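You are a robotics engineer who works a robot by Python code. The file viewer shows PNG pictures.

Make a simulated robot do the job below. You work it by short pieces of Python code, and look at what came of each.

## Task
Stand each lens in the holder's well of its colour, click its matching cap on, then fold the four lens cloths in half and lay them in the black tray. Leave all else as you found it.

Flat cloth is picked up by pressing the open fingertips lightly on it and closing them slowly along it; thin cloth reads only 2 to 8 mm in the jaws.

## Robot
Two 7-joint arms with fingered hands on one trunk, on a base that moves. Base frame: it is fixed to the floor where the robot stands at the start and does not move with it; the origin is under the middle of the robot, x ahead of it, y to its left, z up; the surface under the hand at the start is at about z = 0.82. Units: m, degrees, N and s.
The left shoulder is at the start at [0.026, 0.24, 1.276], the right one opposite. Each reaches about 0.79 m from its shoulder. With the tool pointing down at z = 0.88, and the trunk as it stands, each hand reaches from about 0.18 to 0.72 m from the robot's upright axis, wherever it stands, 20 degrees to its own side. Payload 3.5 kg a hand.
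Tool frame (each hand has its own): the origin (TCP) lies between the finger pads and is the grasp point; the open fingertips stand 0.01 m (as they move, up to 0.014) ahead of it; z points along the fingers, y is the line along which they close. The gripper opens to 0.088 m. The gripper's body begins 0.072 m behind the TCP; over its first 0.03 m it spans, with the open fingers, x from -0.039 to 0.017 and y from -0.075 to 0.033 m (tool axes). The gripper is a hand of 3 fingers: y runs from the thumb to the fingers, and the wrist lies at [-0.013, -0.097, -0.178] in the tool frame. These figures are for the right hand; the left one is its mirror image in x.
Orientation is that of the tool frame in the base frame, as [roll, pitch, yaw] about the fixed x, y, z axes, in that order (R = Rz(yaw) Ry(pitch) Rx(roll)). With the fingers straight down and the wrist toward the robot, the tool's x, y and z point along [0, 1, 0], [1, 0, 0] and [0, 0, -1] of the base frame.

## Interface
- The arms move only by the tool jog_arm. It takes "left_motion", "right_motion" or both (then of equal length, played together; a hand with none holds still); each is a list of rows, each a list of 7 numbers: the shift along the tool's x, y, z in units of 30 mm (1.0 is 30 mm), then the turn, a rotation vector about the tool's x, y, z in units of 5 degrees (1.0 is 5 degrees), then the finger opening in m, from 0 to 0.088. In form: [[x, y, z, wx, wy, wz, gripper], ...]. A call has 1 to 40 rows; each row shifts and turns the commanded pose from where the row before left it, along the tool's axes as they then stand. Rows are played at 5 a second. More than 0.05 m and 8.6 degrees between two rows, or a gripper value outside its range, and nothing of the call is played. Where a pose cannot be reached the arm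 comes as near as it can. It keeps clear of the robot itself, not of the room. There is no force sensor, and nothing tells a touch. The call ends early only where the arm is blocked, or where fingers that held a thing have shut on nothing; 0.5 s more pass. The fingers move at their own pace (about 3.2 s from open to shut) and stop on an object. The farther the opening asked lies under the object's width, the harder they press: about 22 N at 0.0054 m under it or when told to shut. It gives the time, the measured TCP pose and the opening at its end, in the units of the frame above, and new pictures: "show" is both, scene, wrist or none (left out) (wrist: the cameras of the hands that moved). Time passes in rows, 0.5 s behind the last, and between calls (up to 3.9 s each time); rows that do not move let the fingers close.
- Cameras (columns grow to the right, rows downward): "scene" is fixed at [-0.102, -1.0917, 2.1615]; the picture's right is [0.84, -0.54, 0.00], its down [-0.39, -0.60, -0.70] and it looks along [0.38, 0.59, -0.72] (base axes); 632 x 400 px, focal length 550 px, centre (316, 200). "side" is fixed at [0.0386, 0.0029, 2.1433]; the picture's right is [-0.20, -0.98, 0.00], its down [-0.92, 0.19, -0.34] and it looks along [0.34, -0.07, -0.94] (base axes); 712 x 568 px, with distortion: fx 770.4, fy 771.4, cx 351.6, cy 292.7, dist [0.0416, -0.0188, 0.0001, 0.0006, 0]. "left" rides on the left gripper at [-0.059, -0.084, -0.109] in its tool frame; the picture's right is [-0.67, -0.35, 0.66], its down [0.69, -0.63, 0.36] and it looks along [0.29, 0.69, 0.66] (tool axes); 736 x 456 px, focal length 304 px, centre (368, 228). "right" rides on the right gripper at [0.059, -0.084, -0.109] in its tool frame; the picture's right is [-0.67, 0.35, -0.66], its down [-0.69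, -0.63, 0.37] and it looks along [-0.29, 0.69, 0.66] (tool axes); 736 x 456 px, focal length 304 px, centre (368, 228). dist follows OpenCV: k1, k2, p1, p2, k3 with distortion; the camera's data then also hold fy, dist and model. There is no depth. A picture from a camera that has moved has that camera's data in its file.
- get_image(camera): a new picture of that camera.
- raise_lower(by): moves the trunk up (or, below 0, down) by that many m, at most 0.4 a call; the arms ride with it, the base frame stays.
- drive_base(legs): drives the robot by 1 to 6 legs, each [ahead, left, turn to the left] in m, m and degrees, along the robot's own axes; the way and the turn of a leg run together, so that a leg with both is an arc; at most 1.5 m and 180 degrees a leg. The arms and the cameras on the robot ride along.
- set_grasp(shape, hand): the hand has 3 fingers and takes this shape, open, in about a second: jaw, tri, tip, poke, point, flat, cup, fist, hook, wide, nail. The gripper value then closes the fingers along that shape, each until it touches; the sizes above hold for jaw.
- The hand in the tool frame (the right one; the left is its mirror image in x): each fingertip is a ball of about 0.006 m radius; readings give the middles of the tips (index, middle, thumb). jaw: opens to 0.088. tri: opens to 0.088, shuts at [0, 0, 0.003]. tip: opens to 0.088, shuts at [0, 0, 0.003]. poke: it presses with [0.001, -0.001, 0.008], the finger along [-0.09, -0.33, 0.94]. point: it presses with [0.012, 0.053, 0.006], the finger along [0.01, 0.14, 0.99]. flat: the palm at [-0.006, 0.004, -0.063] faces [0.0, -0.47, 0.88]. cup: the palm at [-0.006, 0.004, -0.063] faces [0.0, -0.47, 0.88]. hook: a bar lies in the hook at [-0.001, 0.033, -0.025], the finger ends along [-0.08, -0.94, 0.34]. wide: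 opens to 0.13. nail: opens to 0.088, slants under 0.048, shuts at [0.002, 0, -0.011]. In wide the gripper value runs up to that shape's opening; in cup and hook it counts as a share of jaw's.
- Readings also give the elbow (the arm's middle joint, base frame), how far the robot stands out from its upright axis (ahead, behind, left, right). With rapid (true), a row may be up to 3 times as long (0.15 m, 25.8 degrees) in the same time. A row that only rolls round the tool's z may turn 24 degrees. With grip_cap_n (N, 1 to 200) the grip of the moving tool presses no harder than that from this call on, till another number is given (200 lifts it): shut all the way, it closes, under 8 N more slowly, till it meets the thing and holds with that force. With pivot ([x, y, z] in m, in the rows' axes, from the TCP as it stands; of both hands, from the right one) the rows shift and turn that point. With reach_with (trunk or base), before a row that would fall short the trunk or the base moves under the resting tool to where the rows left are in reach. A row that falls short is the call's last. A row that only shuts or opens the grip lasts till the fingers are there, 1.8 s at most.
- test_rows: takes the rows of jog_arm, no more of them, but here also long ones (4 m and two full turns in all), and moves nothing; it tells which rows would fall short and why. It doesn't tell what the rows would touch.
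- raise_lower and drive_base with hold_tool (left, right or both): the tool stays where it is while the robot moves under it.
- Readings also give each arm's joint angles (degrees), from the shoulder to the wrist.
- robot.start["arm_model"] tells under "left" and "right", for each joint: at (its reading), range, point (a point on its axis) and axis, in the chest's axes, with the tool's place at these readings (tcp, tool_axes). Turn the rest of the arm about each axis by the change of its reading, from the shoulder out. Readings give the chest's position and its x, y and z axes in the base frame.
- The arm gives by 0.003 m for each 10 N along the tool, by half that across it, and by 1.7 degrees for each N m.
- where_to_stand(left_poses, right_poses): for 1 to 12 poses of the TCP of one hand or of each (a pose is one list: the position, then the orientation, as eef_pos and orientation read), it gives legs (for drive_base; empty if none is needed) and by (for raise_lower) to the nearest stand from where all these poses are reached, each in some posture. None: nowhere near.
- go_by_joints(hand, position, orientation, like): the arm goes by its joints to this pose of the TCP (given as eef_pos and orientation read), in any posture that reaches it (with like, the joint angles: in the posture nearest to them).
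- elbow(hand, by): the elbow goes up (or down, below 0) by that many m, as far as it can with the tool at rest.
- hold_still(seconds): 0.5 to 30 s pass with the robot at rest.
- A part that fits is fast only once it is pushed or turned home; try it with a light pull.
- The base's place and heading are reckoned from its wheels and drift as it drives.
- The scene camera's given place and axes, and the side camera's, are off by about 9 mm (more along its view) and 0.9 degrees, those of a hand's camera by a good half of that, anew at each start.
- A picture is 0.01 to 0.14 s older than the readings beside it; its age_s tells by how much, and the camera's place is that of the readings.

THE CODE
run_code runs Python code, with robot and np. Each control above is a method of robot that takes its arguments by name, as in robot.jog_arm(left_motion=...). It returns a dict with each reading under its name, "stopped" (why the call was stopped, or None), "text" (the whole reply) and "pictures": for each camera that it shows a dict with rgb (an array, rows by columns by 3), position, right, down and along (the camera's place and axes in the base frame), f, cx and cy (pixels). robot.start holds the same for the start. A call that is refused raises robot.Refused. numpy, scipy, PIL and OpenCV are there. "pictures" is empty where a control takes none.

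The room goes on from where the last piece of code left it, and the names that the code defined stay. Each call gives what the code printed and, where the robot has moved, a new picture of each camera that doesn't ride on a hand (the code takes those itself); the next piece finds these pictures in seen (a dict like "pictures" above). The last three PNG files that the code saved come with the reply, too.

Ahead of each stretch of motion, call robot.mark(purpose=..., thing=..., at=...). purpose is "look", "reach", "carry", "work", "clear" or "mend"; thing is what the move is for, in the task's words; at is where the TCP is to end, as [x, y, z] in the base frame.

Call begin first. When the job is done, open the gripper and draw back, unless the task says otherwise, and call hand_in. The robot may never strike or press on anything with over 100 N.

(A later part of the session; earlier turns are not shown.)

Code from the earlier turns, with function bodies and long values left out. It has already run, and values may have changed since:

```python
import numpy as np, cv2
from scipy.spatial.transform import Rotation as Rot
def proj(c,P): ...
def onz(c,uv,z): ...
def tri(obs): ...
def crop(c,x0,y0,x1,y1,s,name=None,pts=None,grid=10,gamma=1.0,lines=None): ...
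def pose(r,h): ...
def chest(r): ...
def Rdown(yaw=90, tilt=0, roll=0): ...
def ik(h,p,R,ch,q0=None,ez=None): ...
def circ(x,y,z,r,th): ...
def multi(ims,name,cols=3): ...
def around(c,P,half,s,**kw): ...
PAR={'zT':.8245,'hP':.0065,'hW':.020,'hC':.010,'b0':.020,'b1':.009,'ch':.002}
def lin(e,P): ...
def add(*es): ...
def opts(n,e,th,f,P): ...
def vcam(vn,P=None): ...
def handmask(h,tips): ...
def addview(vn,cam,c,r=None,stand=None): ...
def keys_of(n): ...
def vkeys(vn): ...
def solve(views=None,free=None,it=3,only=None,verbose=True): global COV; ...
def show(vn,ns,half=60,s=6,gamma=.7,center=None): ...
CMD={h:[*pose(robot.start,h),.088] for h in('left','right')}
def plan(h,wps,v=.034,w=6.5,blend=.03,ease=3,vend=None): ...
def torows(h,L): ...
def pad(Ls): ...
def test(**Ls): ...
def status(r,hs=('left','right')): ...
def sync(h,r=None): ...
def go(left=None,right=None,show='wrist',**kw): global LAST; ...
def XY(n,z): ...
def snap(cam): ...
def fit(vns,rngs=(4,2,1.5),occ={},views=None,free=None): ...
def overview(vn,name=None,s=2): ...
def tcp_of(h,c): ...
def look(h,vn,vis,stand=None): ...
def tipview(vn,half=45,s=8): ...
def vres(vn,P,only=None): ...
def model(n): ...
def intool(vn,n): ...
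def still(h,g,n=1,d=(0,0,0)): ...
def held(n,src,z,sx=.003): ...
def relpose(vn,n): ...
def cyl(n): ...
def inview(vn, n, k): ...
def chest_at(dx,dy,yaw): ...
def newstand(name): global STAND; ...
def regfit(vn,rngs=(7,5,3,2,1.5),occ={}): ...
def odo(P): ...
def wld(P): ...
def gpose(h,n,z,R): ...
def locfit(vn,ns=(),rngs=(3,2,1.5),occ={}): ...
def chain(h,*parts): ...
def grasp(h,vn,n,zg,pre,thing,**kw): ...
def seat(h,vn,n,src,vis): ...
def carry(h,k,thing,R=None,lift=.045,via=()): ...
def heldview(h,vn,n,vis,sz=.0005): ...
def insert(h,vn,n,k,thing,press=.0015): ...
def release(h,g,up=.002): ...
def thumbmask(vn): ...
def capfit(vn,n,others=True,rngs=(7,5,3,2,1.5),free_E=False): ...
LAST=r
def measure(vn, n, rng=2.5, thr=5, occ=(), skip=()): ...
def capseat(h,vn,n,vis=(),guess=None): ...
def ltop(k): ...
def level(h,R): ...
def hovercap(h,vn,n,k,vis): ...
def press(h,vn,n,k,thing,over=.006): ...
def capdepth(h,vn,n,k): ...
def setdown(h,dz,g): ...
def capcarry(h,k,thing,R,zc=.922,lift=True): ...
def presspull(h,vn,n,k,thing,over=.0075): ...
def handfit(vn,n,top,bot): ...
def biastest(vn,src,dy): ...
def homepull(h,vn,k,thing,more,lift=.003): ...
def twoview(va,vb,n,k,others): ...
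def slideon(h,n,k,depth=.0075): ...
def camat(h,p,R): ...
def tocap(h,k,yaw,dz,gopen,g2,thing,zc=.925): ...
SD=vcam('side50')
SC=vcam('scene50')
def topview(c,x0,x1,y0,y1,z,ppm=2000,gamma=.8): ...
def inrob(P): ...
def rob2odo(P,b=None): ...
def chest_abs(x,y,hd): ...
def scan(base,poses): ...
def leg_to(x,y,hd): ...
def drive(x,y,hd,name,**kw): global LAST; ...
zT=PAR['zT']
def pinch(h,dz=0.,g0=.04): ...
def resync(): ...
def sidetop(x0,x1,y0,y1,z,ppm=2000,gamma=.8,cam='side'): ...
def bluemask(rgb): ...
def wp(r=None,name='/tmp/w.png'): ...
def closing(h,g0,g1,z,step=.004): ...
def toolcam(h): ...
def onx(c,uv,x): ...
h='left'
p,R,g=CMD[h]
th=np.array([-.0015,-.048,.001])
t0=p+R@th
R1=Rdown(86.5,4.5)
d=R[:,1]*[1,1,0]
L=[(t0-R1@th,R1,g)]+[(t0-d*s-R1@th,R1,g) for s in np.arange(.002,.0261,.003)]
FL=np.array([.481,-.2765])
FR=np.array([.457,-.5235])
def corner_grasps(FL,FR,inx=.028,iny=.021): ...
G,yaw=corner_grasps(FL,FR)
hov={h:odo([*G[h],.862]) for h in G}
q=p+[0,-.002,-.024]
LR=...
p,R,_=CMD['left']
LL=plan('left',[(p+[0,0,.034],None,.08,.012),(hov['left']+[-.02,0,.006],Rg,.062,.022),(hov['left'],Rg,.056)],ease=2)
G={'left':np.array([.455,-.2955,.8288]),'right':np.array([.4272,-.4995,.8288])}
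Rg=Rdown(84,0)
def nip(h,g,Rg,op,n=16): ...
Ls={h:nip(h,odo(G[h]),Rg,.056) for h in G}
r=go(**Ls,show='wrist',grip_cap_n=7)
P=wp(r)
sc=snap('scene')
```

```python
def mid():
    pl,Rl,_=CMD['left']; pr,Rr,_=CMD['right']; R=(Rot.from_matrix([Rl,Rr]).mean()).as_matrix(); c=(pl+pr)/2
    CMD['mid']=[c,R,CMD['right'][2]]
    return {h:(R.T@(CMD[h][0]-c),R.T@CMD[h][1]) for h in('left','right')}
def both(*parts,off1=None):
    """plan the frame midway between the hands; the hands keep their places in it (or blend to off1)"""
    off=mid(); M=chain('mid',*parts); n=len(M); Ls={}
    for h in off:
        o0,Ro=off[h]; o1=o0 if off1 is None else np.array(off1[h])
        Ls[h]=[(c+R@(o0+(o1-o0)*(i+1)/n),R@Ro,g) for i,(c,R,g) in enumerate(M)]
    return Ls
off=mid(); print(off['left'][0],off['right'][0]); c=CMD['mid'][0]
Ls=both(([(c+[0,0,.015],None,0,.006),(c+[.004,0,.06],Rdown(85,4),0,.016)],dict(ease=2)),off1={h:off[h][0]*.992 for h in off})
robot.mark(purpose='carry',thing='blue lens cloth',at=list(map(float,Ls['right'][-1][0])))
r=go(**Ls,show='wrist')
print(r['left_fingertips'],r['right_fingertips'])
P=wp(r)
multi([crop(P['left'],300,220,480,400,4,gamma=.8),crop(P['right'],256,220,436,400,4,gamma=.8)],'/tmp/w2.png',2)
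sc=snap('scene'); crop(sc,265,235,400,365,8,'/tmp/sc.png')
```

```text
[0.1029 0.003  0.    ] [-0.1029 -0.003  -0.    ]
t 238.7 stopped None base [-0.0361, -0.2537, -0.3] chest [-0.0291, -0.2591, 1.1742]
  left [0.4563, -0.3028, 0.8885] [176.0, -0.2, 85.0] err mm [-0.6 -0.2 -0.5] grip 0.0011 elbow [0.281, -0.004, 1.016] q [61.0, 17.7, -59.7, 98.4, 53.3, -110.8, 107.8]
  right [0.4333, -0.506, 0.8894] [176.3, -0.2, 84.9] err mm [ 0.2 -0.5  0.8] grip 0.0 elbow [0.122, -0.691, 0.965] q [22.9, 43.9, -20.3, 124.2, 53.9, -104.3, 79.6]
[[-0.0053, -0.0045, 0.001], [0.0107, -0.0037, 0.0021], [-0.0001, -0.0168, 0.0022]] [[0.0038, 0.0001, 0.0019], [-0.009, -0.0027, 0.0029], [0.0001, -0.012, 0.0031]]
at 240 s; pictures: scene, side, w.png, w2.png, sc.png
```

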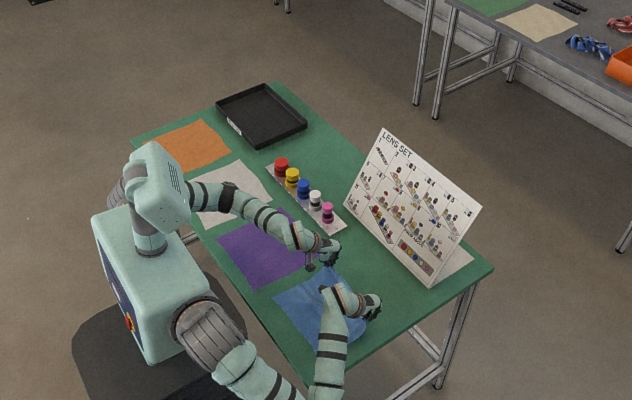

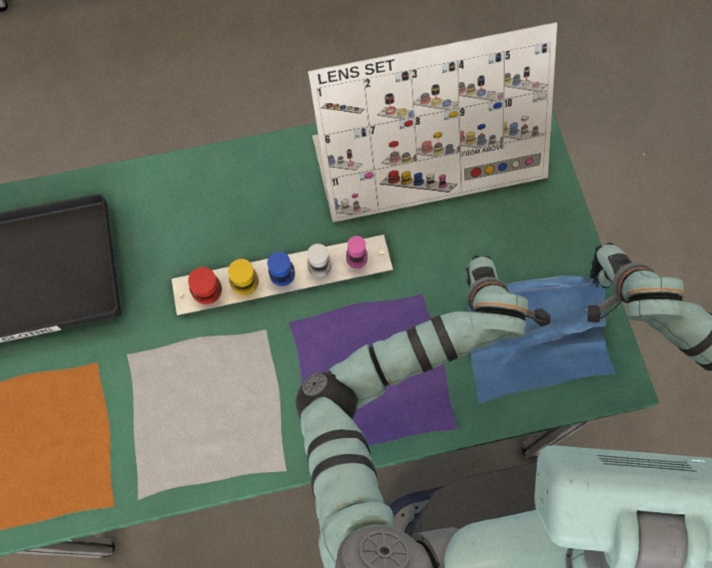

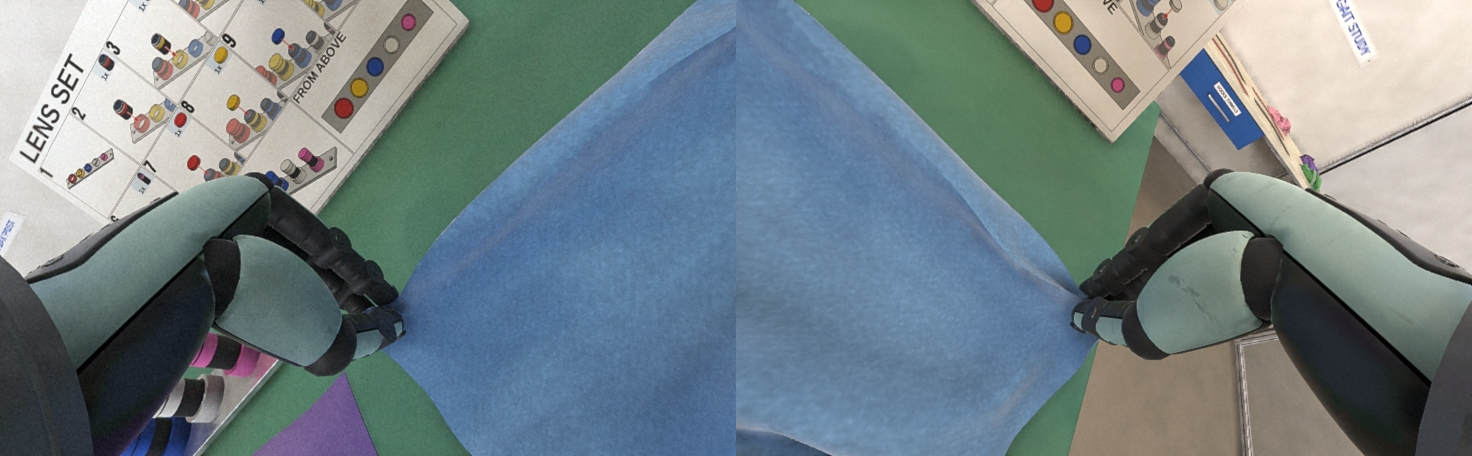

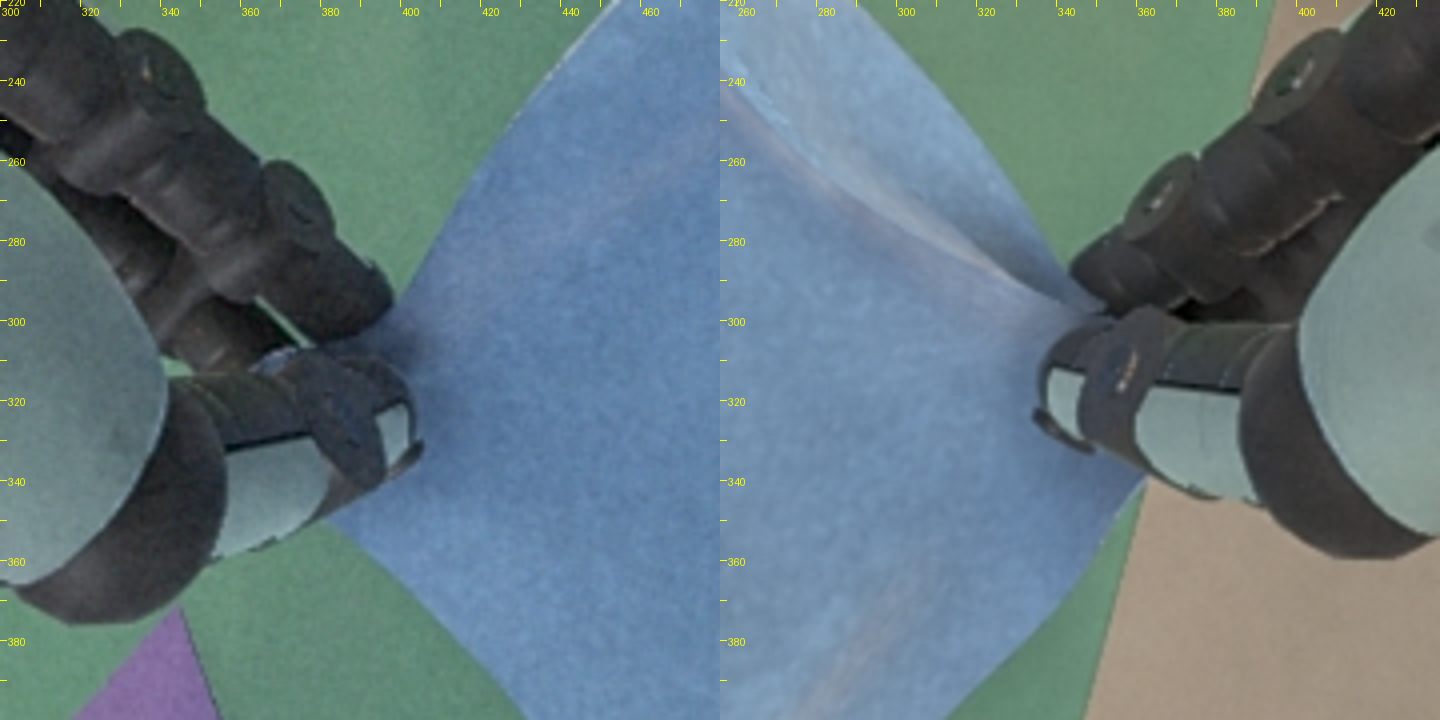

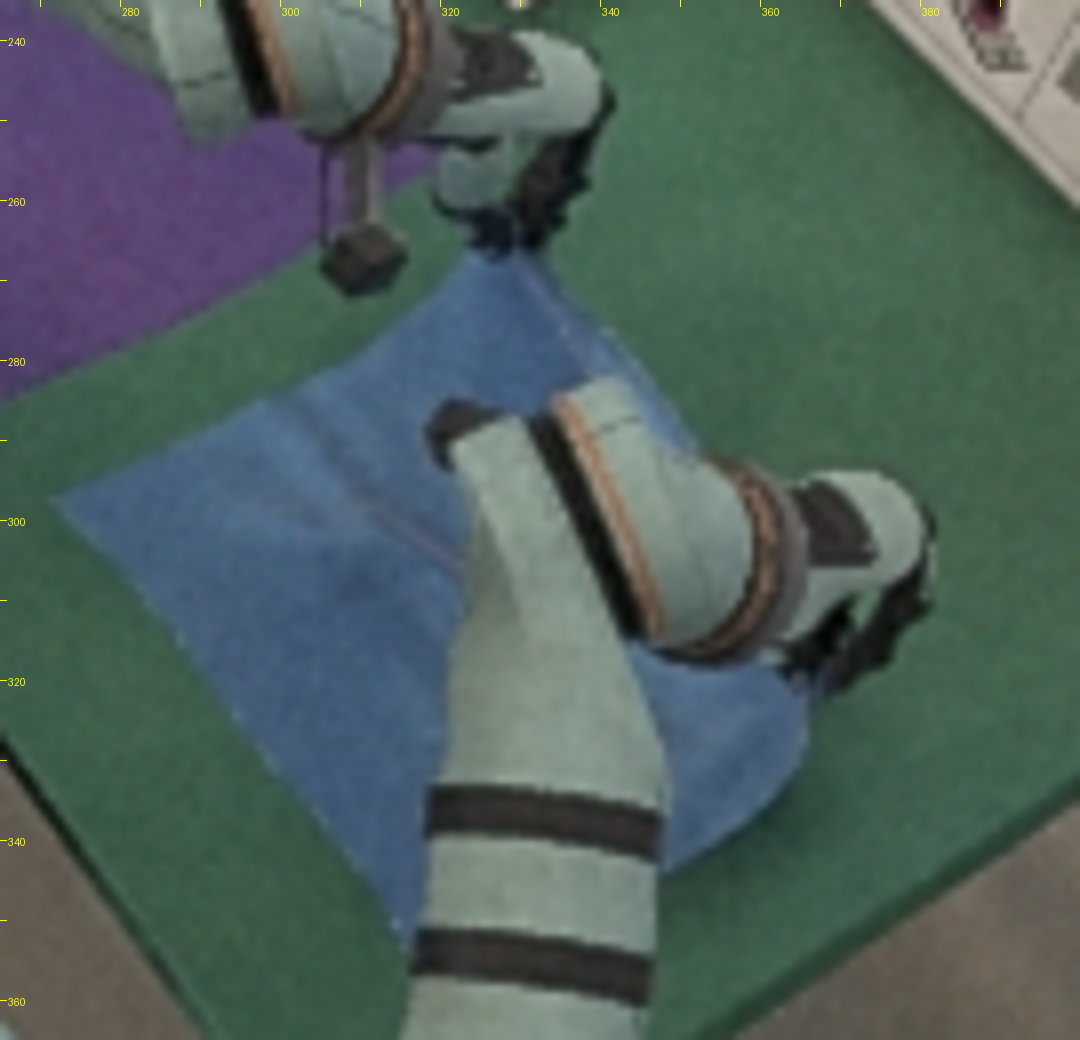

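```python
off=mid(); c=CMD['mid'][0]; w=np.linalg.norm(off['left'][0])
Ls=both(([([.462,c[1]+.015,.99],Rdown(87,18),0,.03),([.475,-.32,1.085],Rdown(89,36),0,.03),([.48,-.24,1.115],Rdown(89.7,40),0,.03)],dict(ease=3)),off1={'left':[w,0,0],'right':[-w,0,0]})
print(test(**Ls))
robot.mark(purpose='carry',thing='blue lens cloth',at=list(map(float,Ls['right'][-1][0])))
r=go(**Ls,show='wrist')
print(r['left_fingertips'],r['right_fingertips'],r['stands out'])
P=wp(r)
sc=snap('scene'); crop(sc,230,150,400,330,6,'/tmp/sc.png')
```

```text
([13, 13], ['every row is in reach'])
t 244.0 stopped None base [-0.0361, -0.2537, -0.3] chest [-0.0288, -0.2576, 1.1742]
  left [0.4796, -0.1384, 1.1146] [140.2, 0.2, 89.9] err mm [-0.9 -0.5 -0.4] grip 0.0 elbow [0.266, 0.143, 1.092] q [62.1, 48.7, -43.9, 134.4, 46.4, -117.9, 109.7]
  right [0.4796, -0.3427, 1.1156] [140.0, 0.1, 89.8] err mm [ 0.1 -0.6  0.6] grip 0.0 elbow [0.259, -0.569, 1.002] q [53.0, 24.9, -32.6, 130.1, 33.6, -122.4, 89.7]
[[-0.0053, -0.0045, 0.001], [0.0107, -0.0037, 0.0021], [0.0007, -0.0153, 0.0016]] [[0.0038, 0.0001, 0.0019], [-0.009, -0.0027, 0.0029], [0.0001, -0.012, 0.0031]] [0.53, 0.26, 0.47, 0.38]
at 245 s; pictures: scene, side, w.png, sc.png
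```

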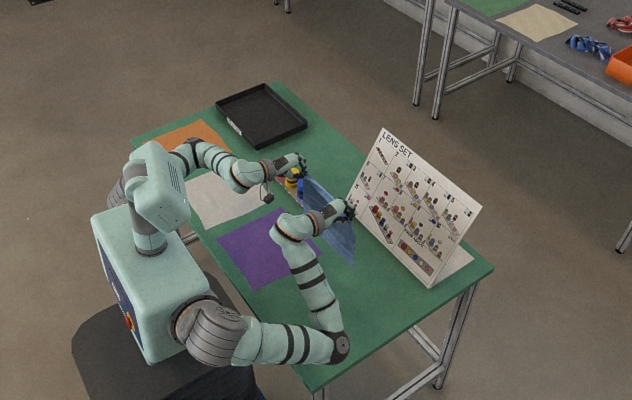

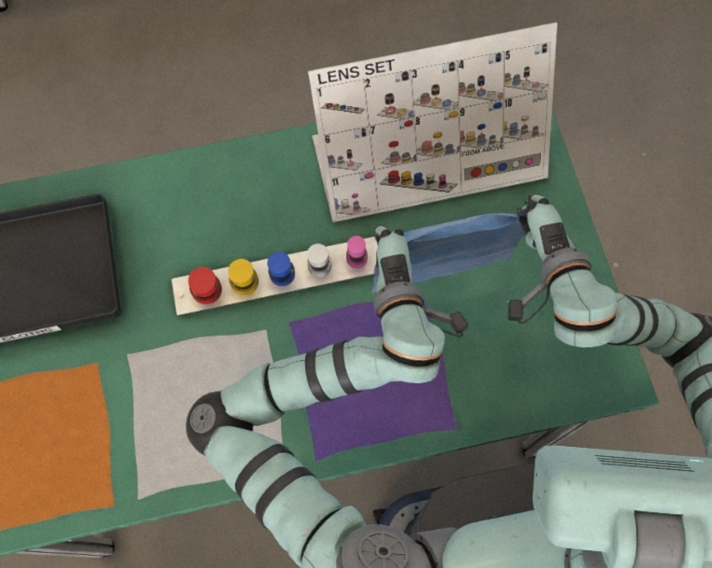

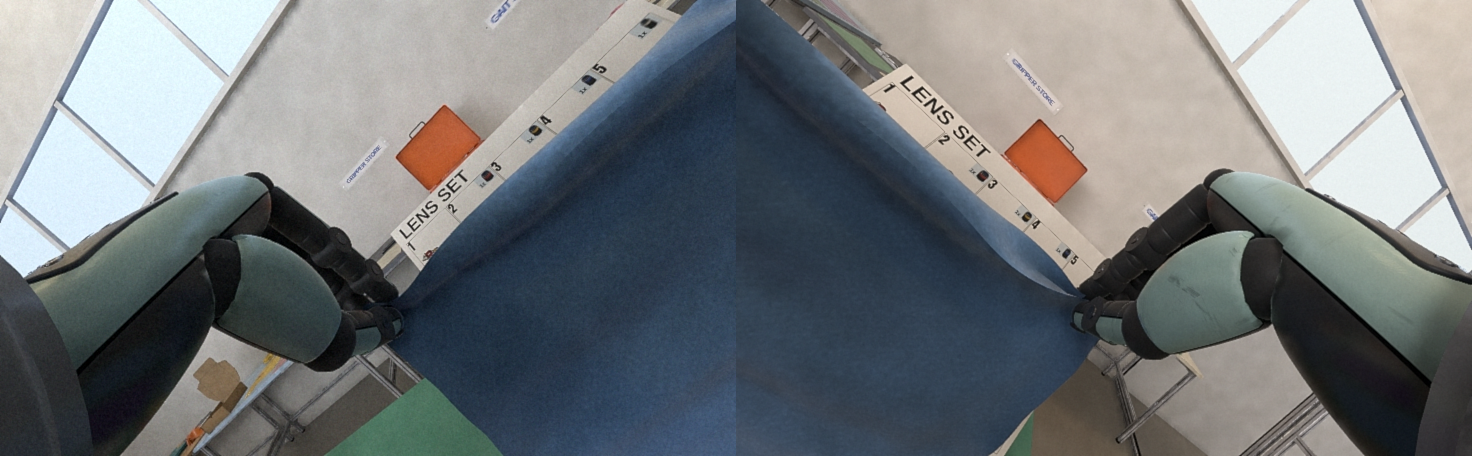

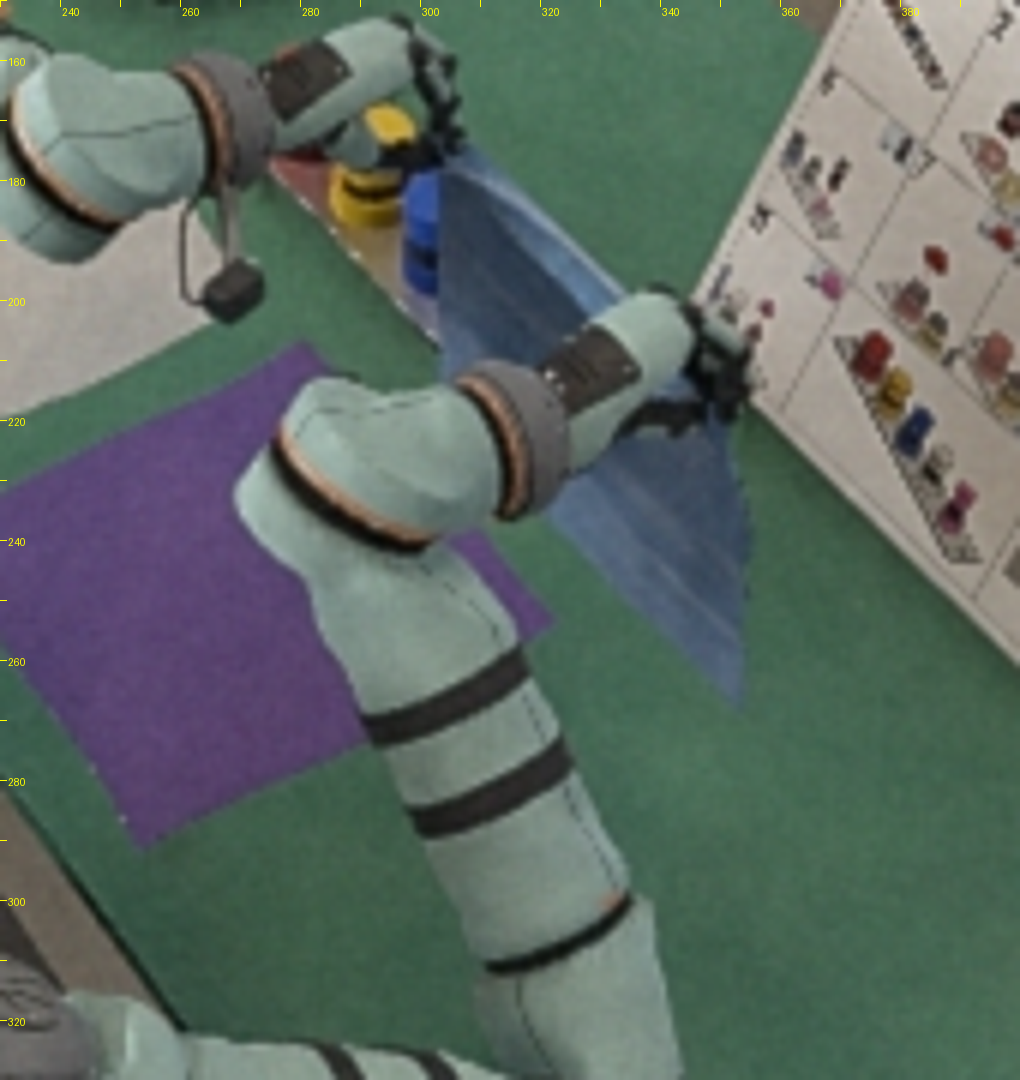

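```python
s=snap('side'); crop(s,360,190,560,310,6,'/tmp/sd.png',gamma=.7)
print(proj(SD,[[.48,-.36,.885],[.48,-.11,.885]]))
crop(s,0,520,140,568,8,'/tmp/leg.png',gamma=.6)
```

```text
[[509.2049 267.8701]
 [369.3118 295.396 ]]
at 245 s; pictures: sd.png, leg.png
```

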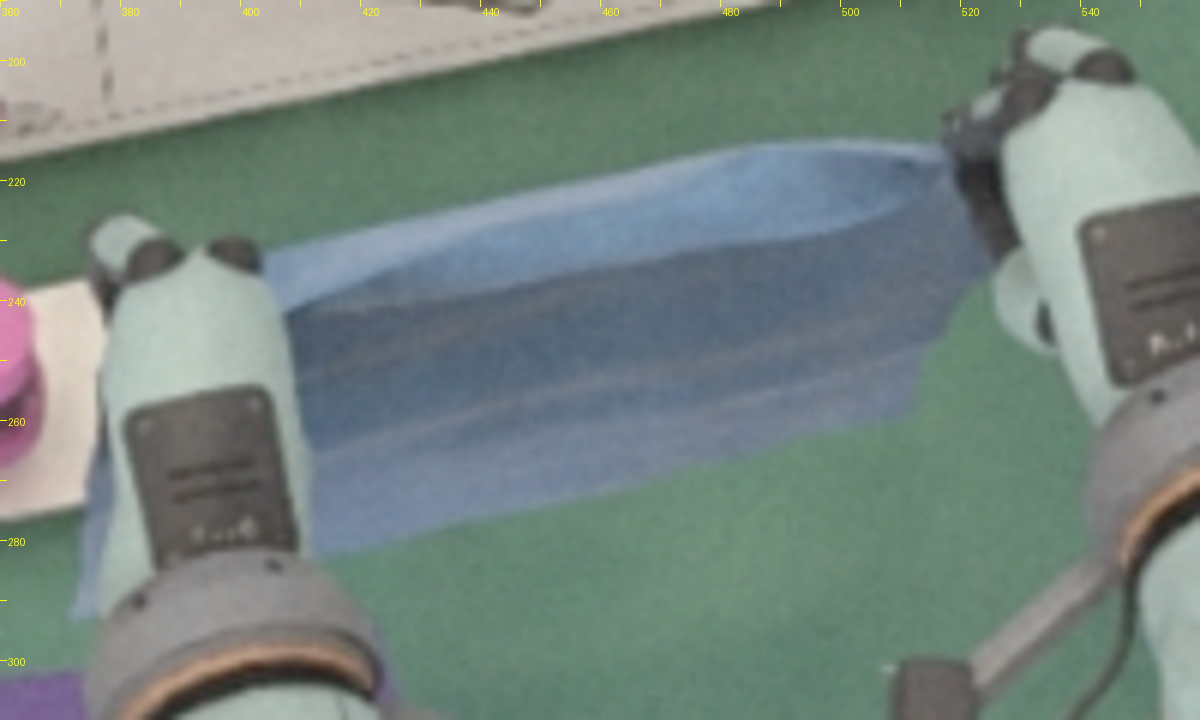

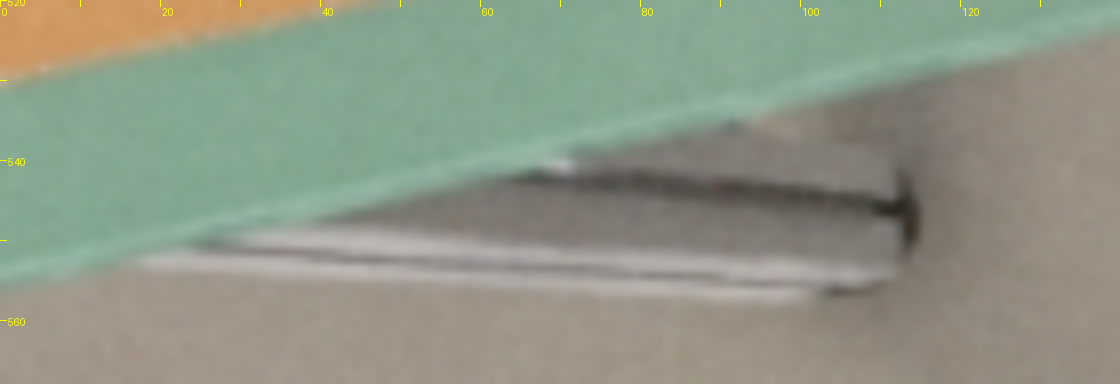

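```python
BR=tri([(SD,(512.5,259.5)),(SC,(353.2,268.5))]); print('bottom right',BR,'hand',wld(pose(LAST,'right')[0]))
print('bottom left at same z',onz(SD,[(371.8,293)],BR[2]))
print('leg foot corners',onz(SD,[(111.5,555),(112,539),(102,557.5)],.02), onz(SD,[(17,553)],.72))
def scan2(base,poses,w=.102):
    ch=chest_abs(*base)
    for h in ('left','right'):
        q0=np.array(LAST[h+'_joint angles'])
        for nm,(x,yc,z,t) in poses.items():
            p=np.array([x,yc+(w if h=='left' else -w),z]); q,e,el=ik(h,p,Rdown(90,t),ch,q0); q0=q
            print(h[0],nm.ljust(8),'err %.1f'%e,q.round(0),'elbow',el.round(2))
for base in((-.02,.42,0),(-.02,.42,3)):
    print(base); scan2(base,{'over':(.62,.49,1.115,40),'touch':(.70,.49,1.06,35),'back':(.585,.49,.95,25),'mid':(.64,.49,.9,22),'end':(.695,.49,.84,20),'out':(.71,.49,.87,20)})
```

```text
bottom right [ 0.4859 -0.3629  0.909 ] hand [ 0.4798 -0.3362  1.1156]
bottom left at same z [[ 0.475  -0.1129  0.909 ]]
leg foot corners [[0.2195 0.6195 0.02  ]
 [0.2587 0.6146 0.02  ]
 [0.2185 0.6441 0.02  ]] [[0.1981 0.575  0.72  ]]
(-0.02, 0.42, 0)
l over     err 0.0 [ 66.  55. -46. 109.  35. -80.  91.] elbow [0.28 0.84 1.12]
l touch    err 0.0 [ 71.  46. -52.  83.  32. -63.  82.] elbow [0.31 0.79 1.12]
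l back     err 0.0 [ 55.  51. -53. 107.  33. -77.  94.] elbow [0.26 0.84 1.07]
l mid      err 0.0 [ 58.  44. -57.  86.  30. -63.  86.] elbow [0.28 0.8  1.06]
l end      err 0.0 [ 63.  33. -62.  58.  27. -44.  78.] elbow [0.3  0.74 1.05]
l out      err 0.0 [ 67.  33. -62.  56.  33. -45.  74.] elbow [0.31 0.74 1.07]
r over     err 0.0 [ 68.  23. -40.  97.  24. -96.  86.] elbow [0.32 0.14 1.06]
r touch    err 0.0 [ 74.  20. -44.  71.  22. -74.  81.] elbow [0.33 0.17 1.09]
r back     err 0.0 [ 55.  20. -45.  95.  24. -93.  88.] elbow [0.28 0.14 1.  ]
r mid      err 0.0 [ 60.  18. -48.  74.  21. -75.  85.] elbow [0.3  0.16 1.01]
r end      err 0.0 [ 69.   8. -54.  38.  17. -49.  80.] elbow [0.31 0.22 1.04]
r out      err 0.0 [ 72.   8. -52.  36.  21. -49.  75.] elbow [0.32 0.23 1.06]
(-0.02, 0.42, 3)
l over     err 0.0 [ 69.  51. -48. 105.  35. -78.  90.] elbow [0.27 0.83 1.12]
l touch    err 0.0 [ 73.  41. -54.  79.  32. -60.  80.] elbow [0.3  0.79 1.12]
l back     err 0.0 [ 58.  47. -55. 103.  33. -76.  92.] elbow [0.25 0.83 1.06]
l mid      err 0.0 [ 61.  40. -59.  83.  30. -61.  85.] elbow [0.27 0.8  1.06]
l end      err 0.0 [ 66.  27. -64.  52.  28. -41.  76.] elbow [0.3  0.73 1.05]
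l out      err 0.0 [ 70.  28. -64.  50.  34. -41.  71.] elbow [0.31 0.73 1.07]
r over     err 0.0 [ 65.  26. -38. 100.  25. -98.  87.] elbow [0.33 0.14 1.06]
r touch    err 0.0 [ 71.  24. -42.  75.  22. -77.  82.] elbow [0.34 0.16 1.08]
r back     err 0.0 [ 52.  23. -43.  98.  24. -95.  89.] elbow [0.29 0.13 0.99]
r mid      err 0.0 [ 57.  21. -47.  78.  22. -78.  86.] elbow [0.3  0.15 1.01]
r end      err 0.0 [ 65.  14. -52.  47.  17. -54.  81.] elbow [0.32 0.2  1.03]
r out      err 0.0 [ 68.  14. -50.  45.  21. -54.  78.] elbow [0.33 0.21 1.05]
at 245 s; pictures: none, as the robot has not moved
```

```python
print(proj(SC,[[.475,-.1129,.909],[.486,-.1158,.878]]))
robot.mark(purpose='carry',thing='blue lens cloth',at=[.494,.351,1.115])
r=drive(-.022,.44,0,'D')
for h in('left','right'): CMD[h][2]=0
print(r['left_fingertips'],r['right_fingertips'],r['stands out'])
P=wp()
sc=snap('scene'); crop(sc,120,10,330,190,6,'/tmp/sc.png',gamma=.7)
s=snap('side'); crop(s,0,170,200,400,5,'/tmp/sd.png',gamma=.7)
```

```text
[[302.055  216.6961]
 [305.8292 222.3721]]
t 249.0 stopped None base [-0.0221, 0.435, -0.8] chest [-0.0144, 0.4358, 1.1741]
  left [0.4944, 0.5528, 1.1145] [140.2, 0.2, 89.6] err mm [0. 0. 0.] grip 0.0 elbow [0.282, 0.835, 1.092] q [62.1, 48.7, -43.9, 134.5, 46.4, -117.9, 109.7]
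  right [0.4935, 0.3483, 1.1156] [140.0, 0.2, 89.5] err mm [0. 0. 0.] grip 0.0 elbow [0.272, 0.122, 1.002] q [53.0, 24.9, -32.6, 130.1, 33.6, -122.5, 89.7]
[[-0.0053, -0.0045, 0.001], [0.0107, -0.0037, 0.0021], [0.0007, -0.0153, 0.0016]] [[0.0038, 0.0001, 0.0019], [-0.009, -0.0027, 0.0029], [0.0001, -0.012, 0.0031]] [0.53, 0.26, 0.48, 0.38]
at 250 s; pictures: scene, side, w.png, sc.png, sd.png
```

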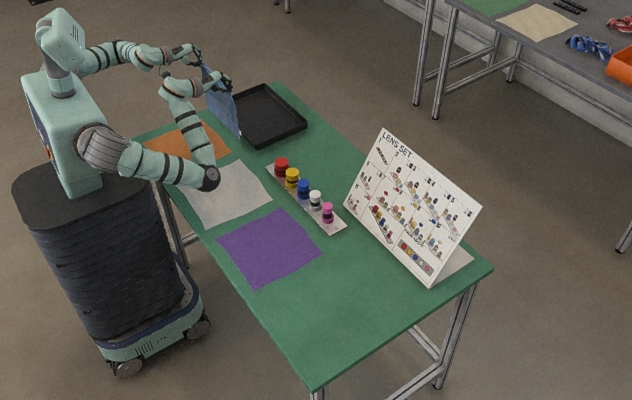

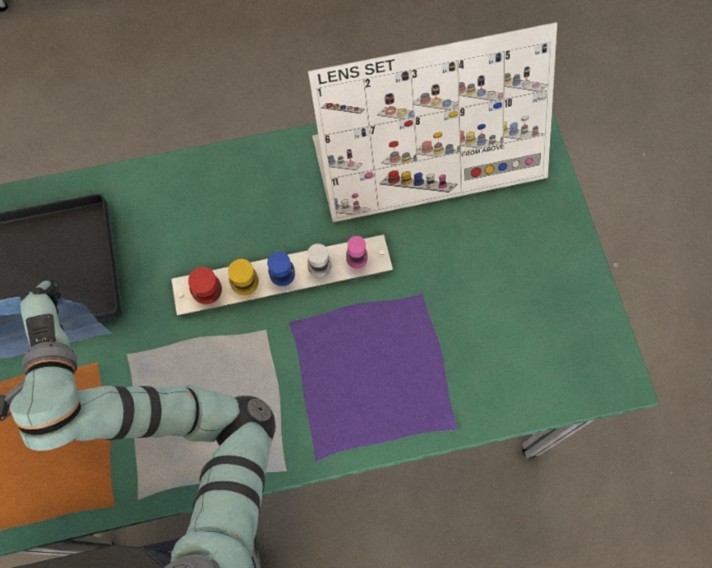

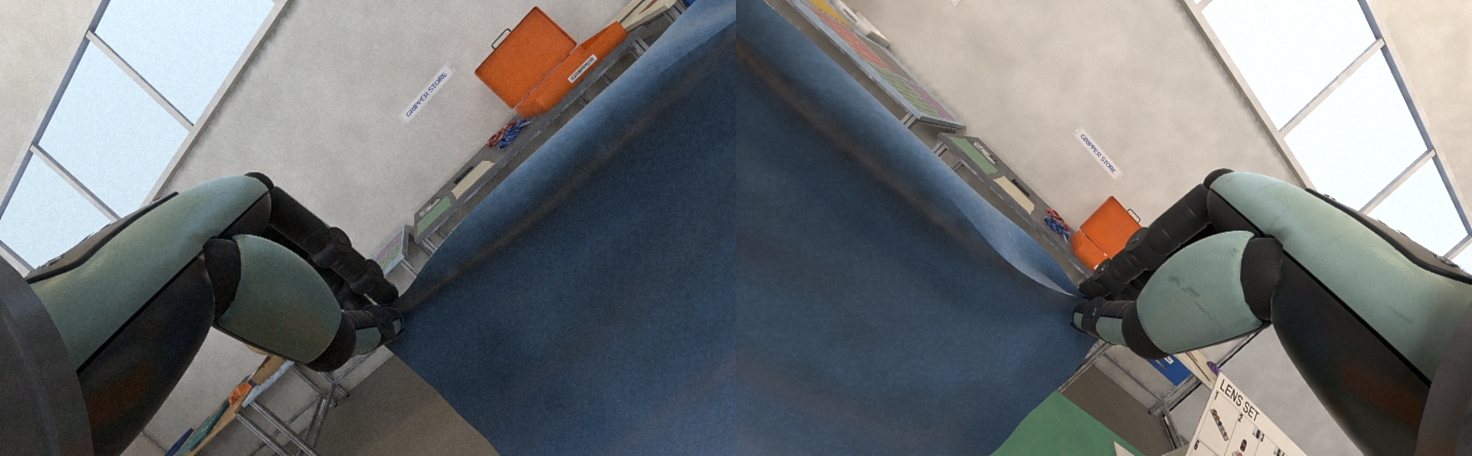

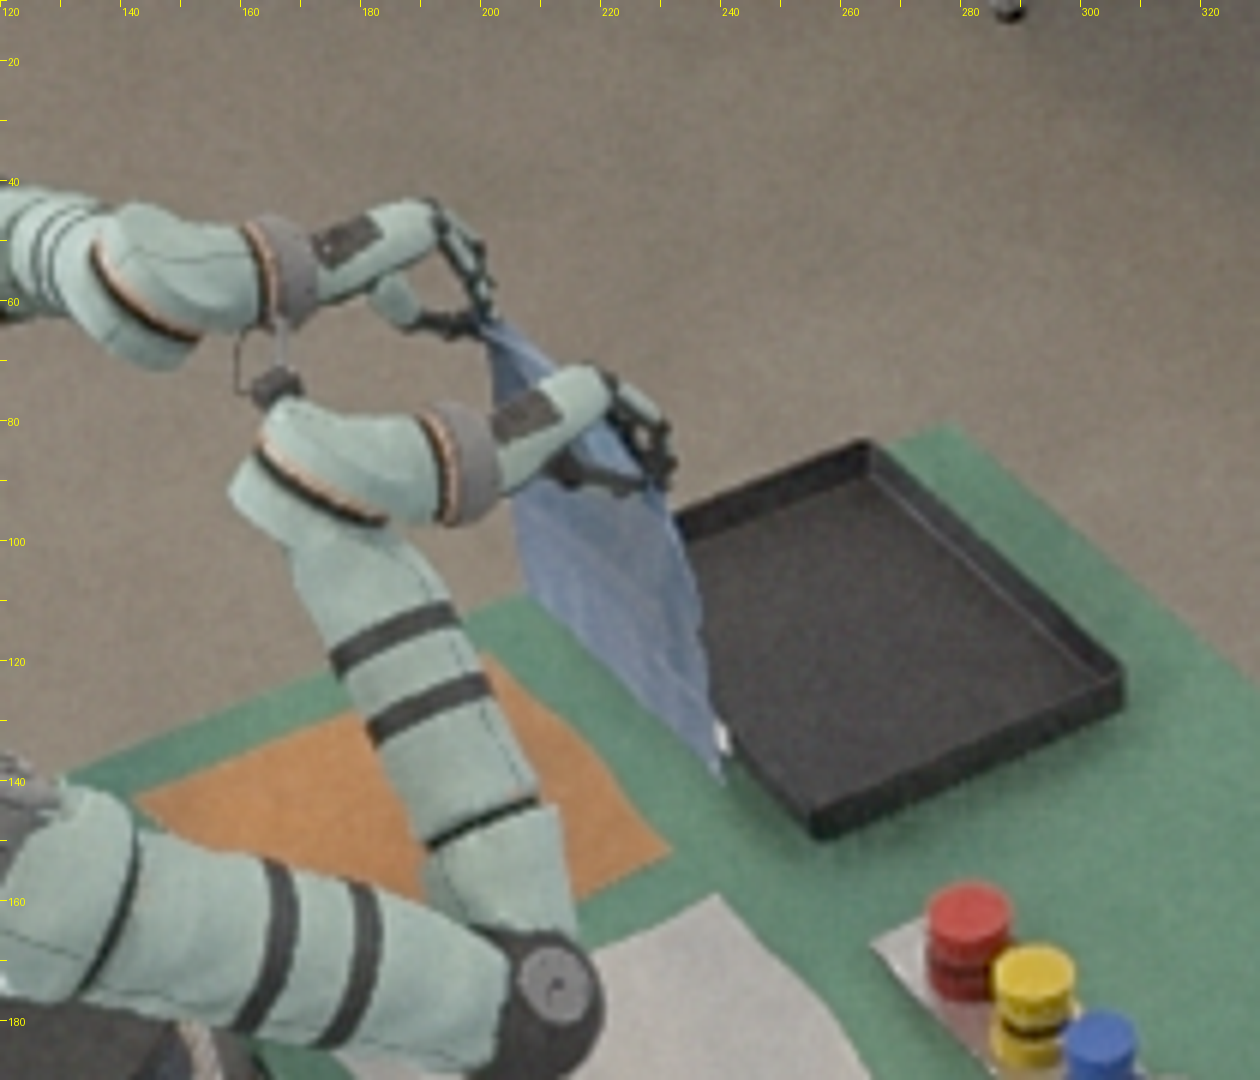

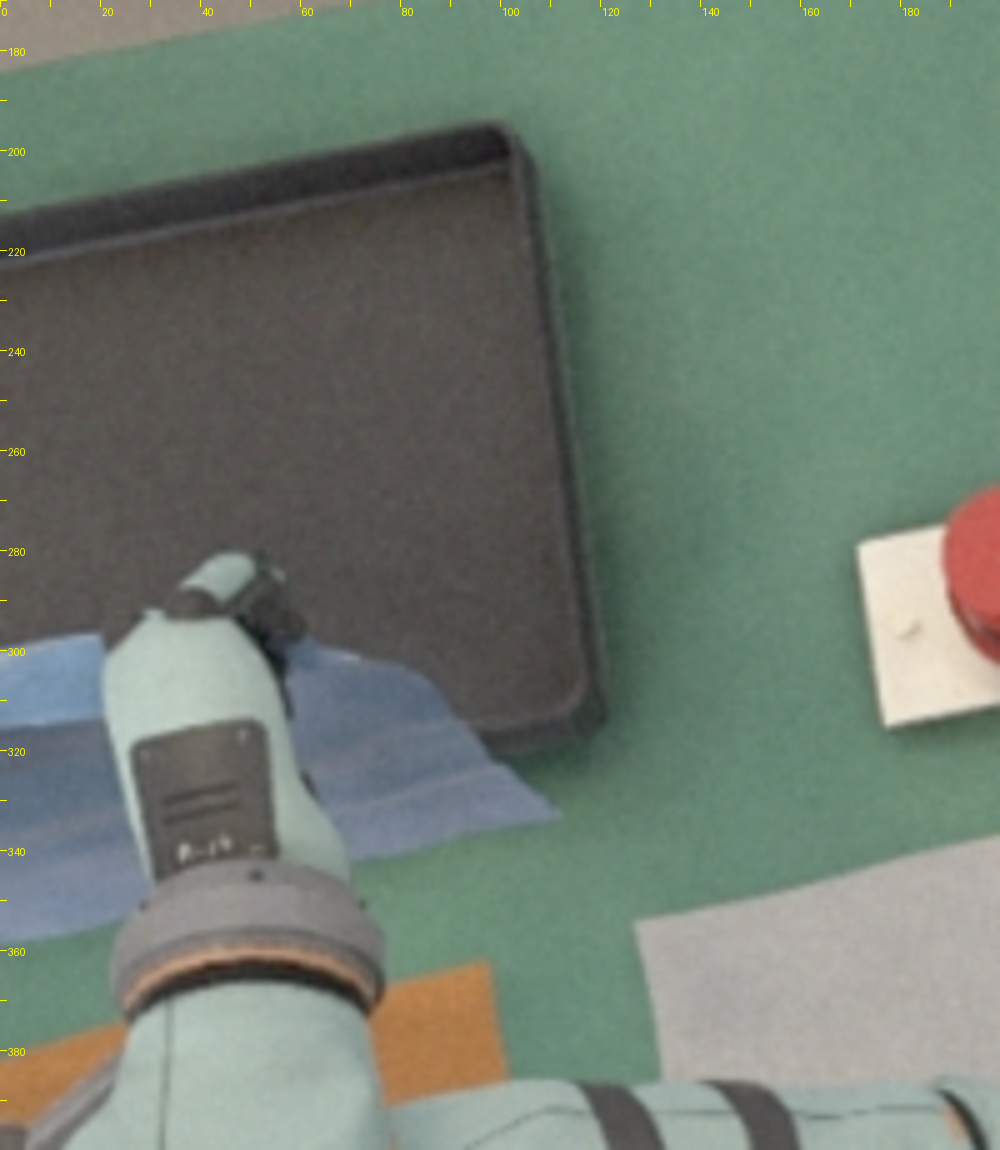

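```python
BR2=tri([(SD,(112.3,333.6)),(SC,(240.6,141))]); print('BR',BR2,'right told',pose(LAST,'right')[0],'BR-hand before',BR-[.4798,-.3362,1.1156])
print('offset from BR',BR2-(BR-[.4798,-.3362,1.1156])-pose(LAST,'right')[0])
for z in(.89,.90,.91,.92): 
    B=onz(SC,[(207.6,109.5)],z)[0]; print(z,B,np.linalg.norm(B-BR2))
tips={h:(lambda p,R:[p+R@np.array(t) for t in LAST[h+'_fingertips']])(*pose(LAST,h)) for h in('left','right')}
T=np.array(tips['left']+tips['right'])
a=crop(sc,180,35,250,105,12,pts=proj(SC,T),gamma=.7); b=crop(s,15,265,85,335,12,pts=proj(SD,T),gamma=.7); multi([a,b],'/tmp/t.png',2)
```

```text
BR [0.4972 0.3287 0.8994] right told [0.4935 0.3483 1.1156] BR-hand before [ 0.0061 -0.0267 -0.2066]
offset from BR [-0.0024  0.0071 -0.0097]
0.89 [0.4879 0.5794 0.89  ] 0.2510379182104413
0.9 [0.4833 0.5663 0.9   ] 0.2380569299499459
0.91 [0.4786 0.5533 0.91  ] 0.22562333531490283
0.92 [0.4739 0.5402 0.92  ] 0.21383264251211886
at 250 s; pictures: t.png
```

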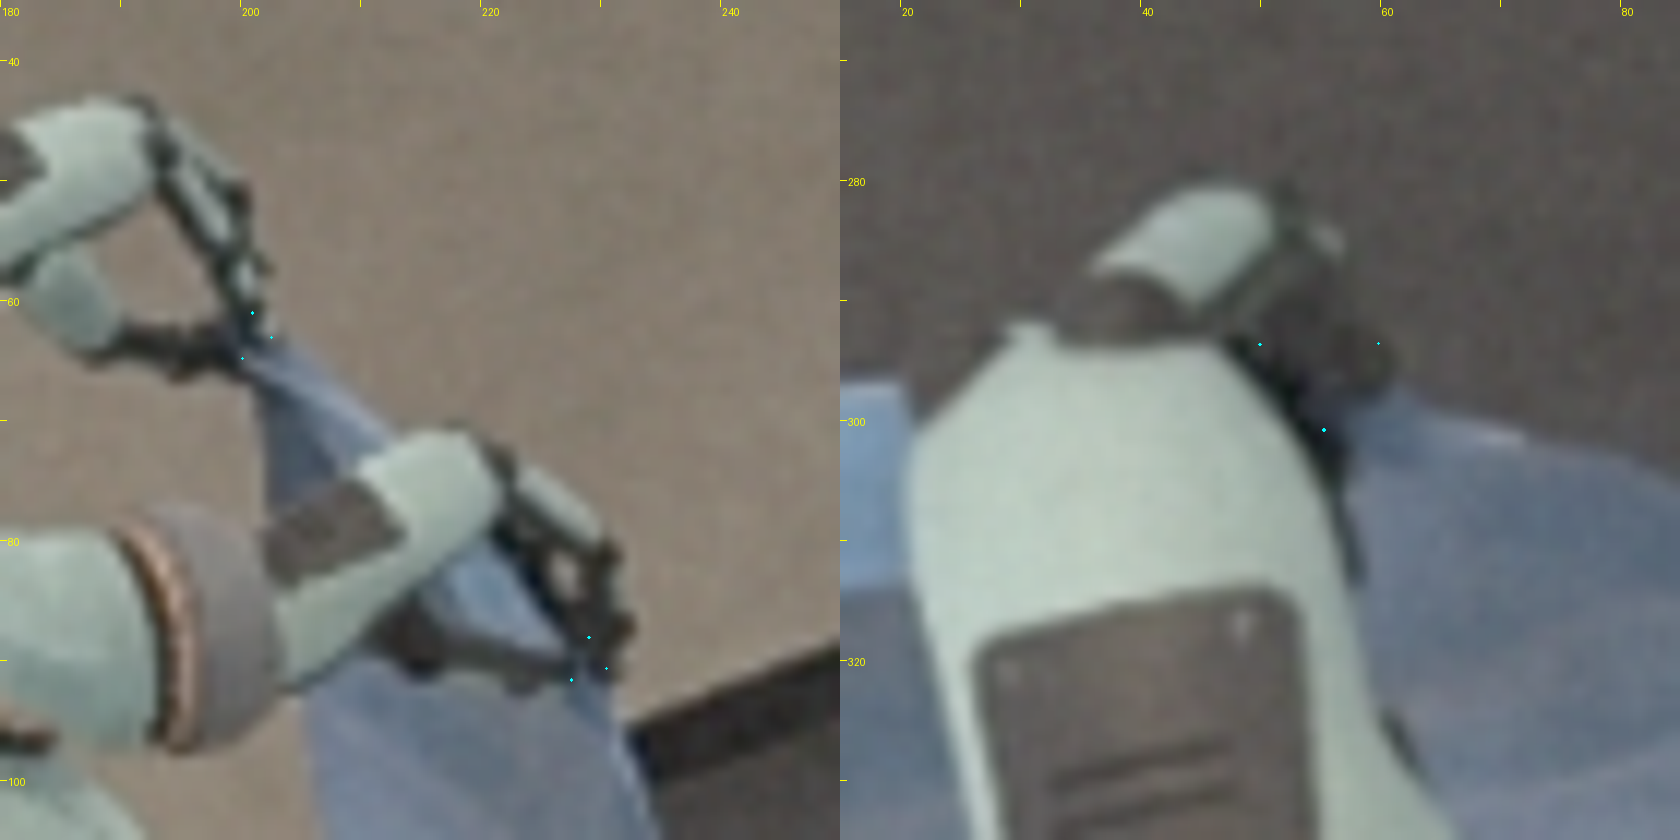

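```python
PAR['SD0']=-.002; PAR['SD1']=.003; PAR['SD2']=0.
E=onz(SD,[(0,223.5),(101,204.5)],zT+.003); print('far floor edge',E,np.degrees(np.arctan2(E[0,0]-E[1,0],E[0,1]-E[1,1])))
zF=zT+.003; YC=.496; TY=90.5
def addoff(Ls,d0,d1,n=None):
    """world offsets, +d/2 for the left and -d/2 for the right hand, blended over n rows"""
    out={}
    for h,sg in(('left',.5),('right',-.5)):
        N=len(Ls[h]) if n is None else n
        out[h]=[(p+sg*(np.array(d0)+(np.array(d1)-np.array(d0))*min(1,(i+1)/N)),R,g) for i,(p,R,g) in enumerate(Ls[h])]
    return out
W=lambda x,h,y=None: odo([x,YC if y is None else y,zF+h])
off=mid(); w=np.linalg.norm(off['left'][0]); print(off['left'][0])
Ls=both(([(W(.61,.292,.485),Rdown(TY,40),0,.03),(W(.705,.278),Rdown(TY,37),0,.024),(W(.738,.25),Rdown(TY,35),0,.012),(W(.728,.222),Rdown(TY,34),0,.010),(W(.69,.19),Rdown(TY,30),0,.013),(W(.617,.117),Rdown(TY,20),0,.015)],dict(ease=3)),off1={'left':[w,0,0],'right':[-w,0,0]})
Ls=addoff(Ls,[0,0,0],[0,0,.008],8)
print(test(**Ls))
```

```text
far floor edge [[0.784  0.5336 0.822 ]
 [0.7854 0.3451 0.822 ]] -0.42391893430454736
[ 0.1023 -0.0004 -0.0001]
([29, 29], ['every row is in reach'])
at 250 s; pictures: scene, side
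```

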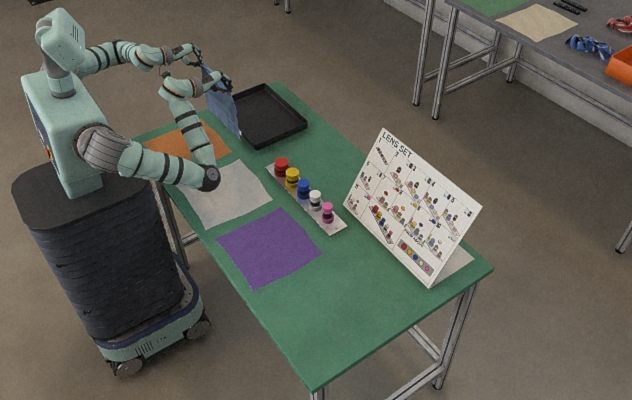

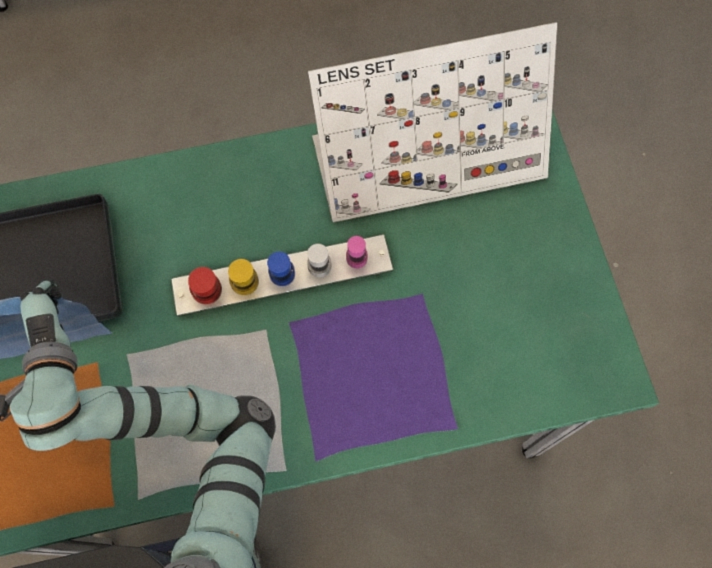

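```python
robot.mark(purpose='carry',thing='blue lens cloth',at=list(map(float,Ls['right'][-1][0])))
r=go(**Ls,show='wrist')
print(r['left_fingertips'],r['right_fingertips'])
P=wp(r)
def traypics():
    sc=snap('scene'); s=snap('side')
    multi([crop(sc,195,50,320,160,7,gamma=.7),crop(s,0,180,140,334,5,gamma=.7)],'/tmp/tr.png',2); return sc,s
sc,s=traypics()
```

```text
t 255.8 stopped None base [-0.0221, 0.4349, -0.8] chest [-0.0136, 0.4351, 1.1741]
  left [0.6179, 0.5947, 0.9428] [159.9, -0.2, 90.7] err mm [-0.2 -0.5 -0.2] grip 0.0 elbow [0.281, 0.828, 1.077] q [60.8, 47.1, -54.9, 96.0, 40.0, -75.9, 89.6]
  right [0.6201, 0.3907, 0.9351] [159.7, -0.2, 90.6] err mm [ 0.2 -0.1  0.1] grip 0.0 elbow [0.292, 0.151, 1.021] q [59.6, 21.7, -45.6, 84.1, 29.7, -84.3, 83.6]
[[-0.0045, -0.0047, 0.0012], [0.0107, -0.0037, 0.0021], [0.0007, -0.0153, 0.0016]] [[0.0036, -0.0015, 0.0016], [-0.009, -0.0027, 0.0029], [0.0001, -0.012, 0.0031]]
at 256 s; pictures: scene, side, w.png, tr.png
```

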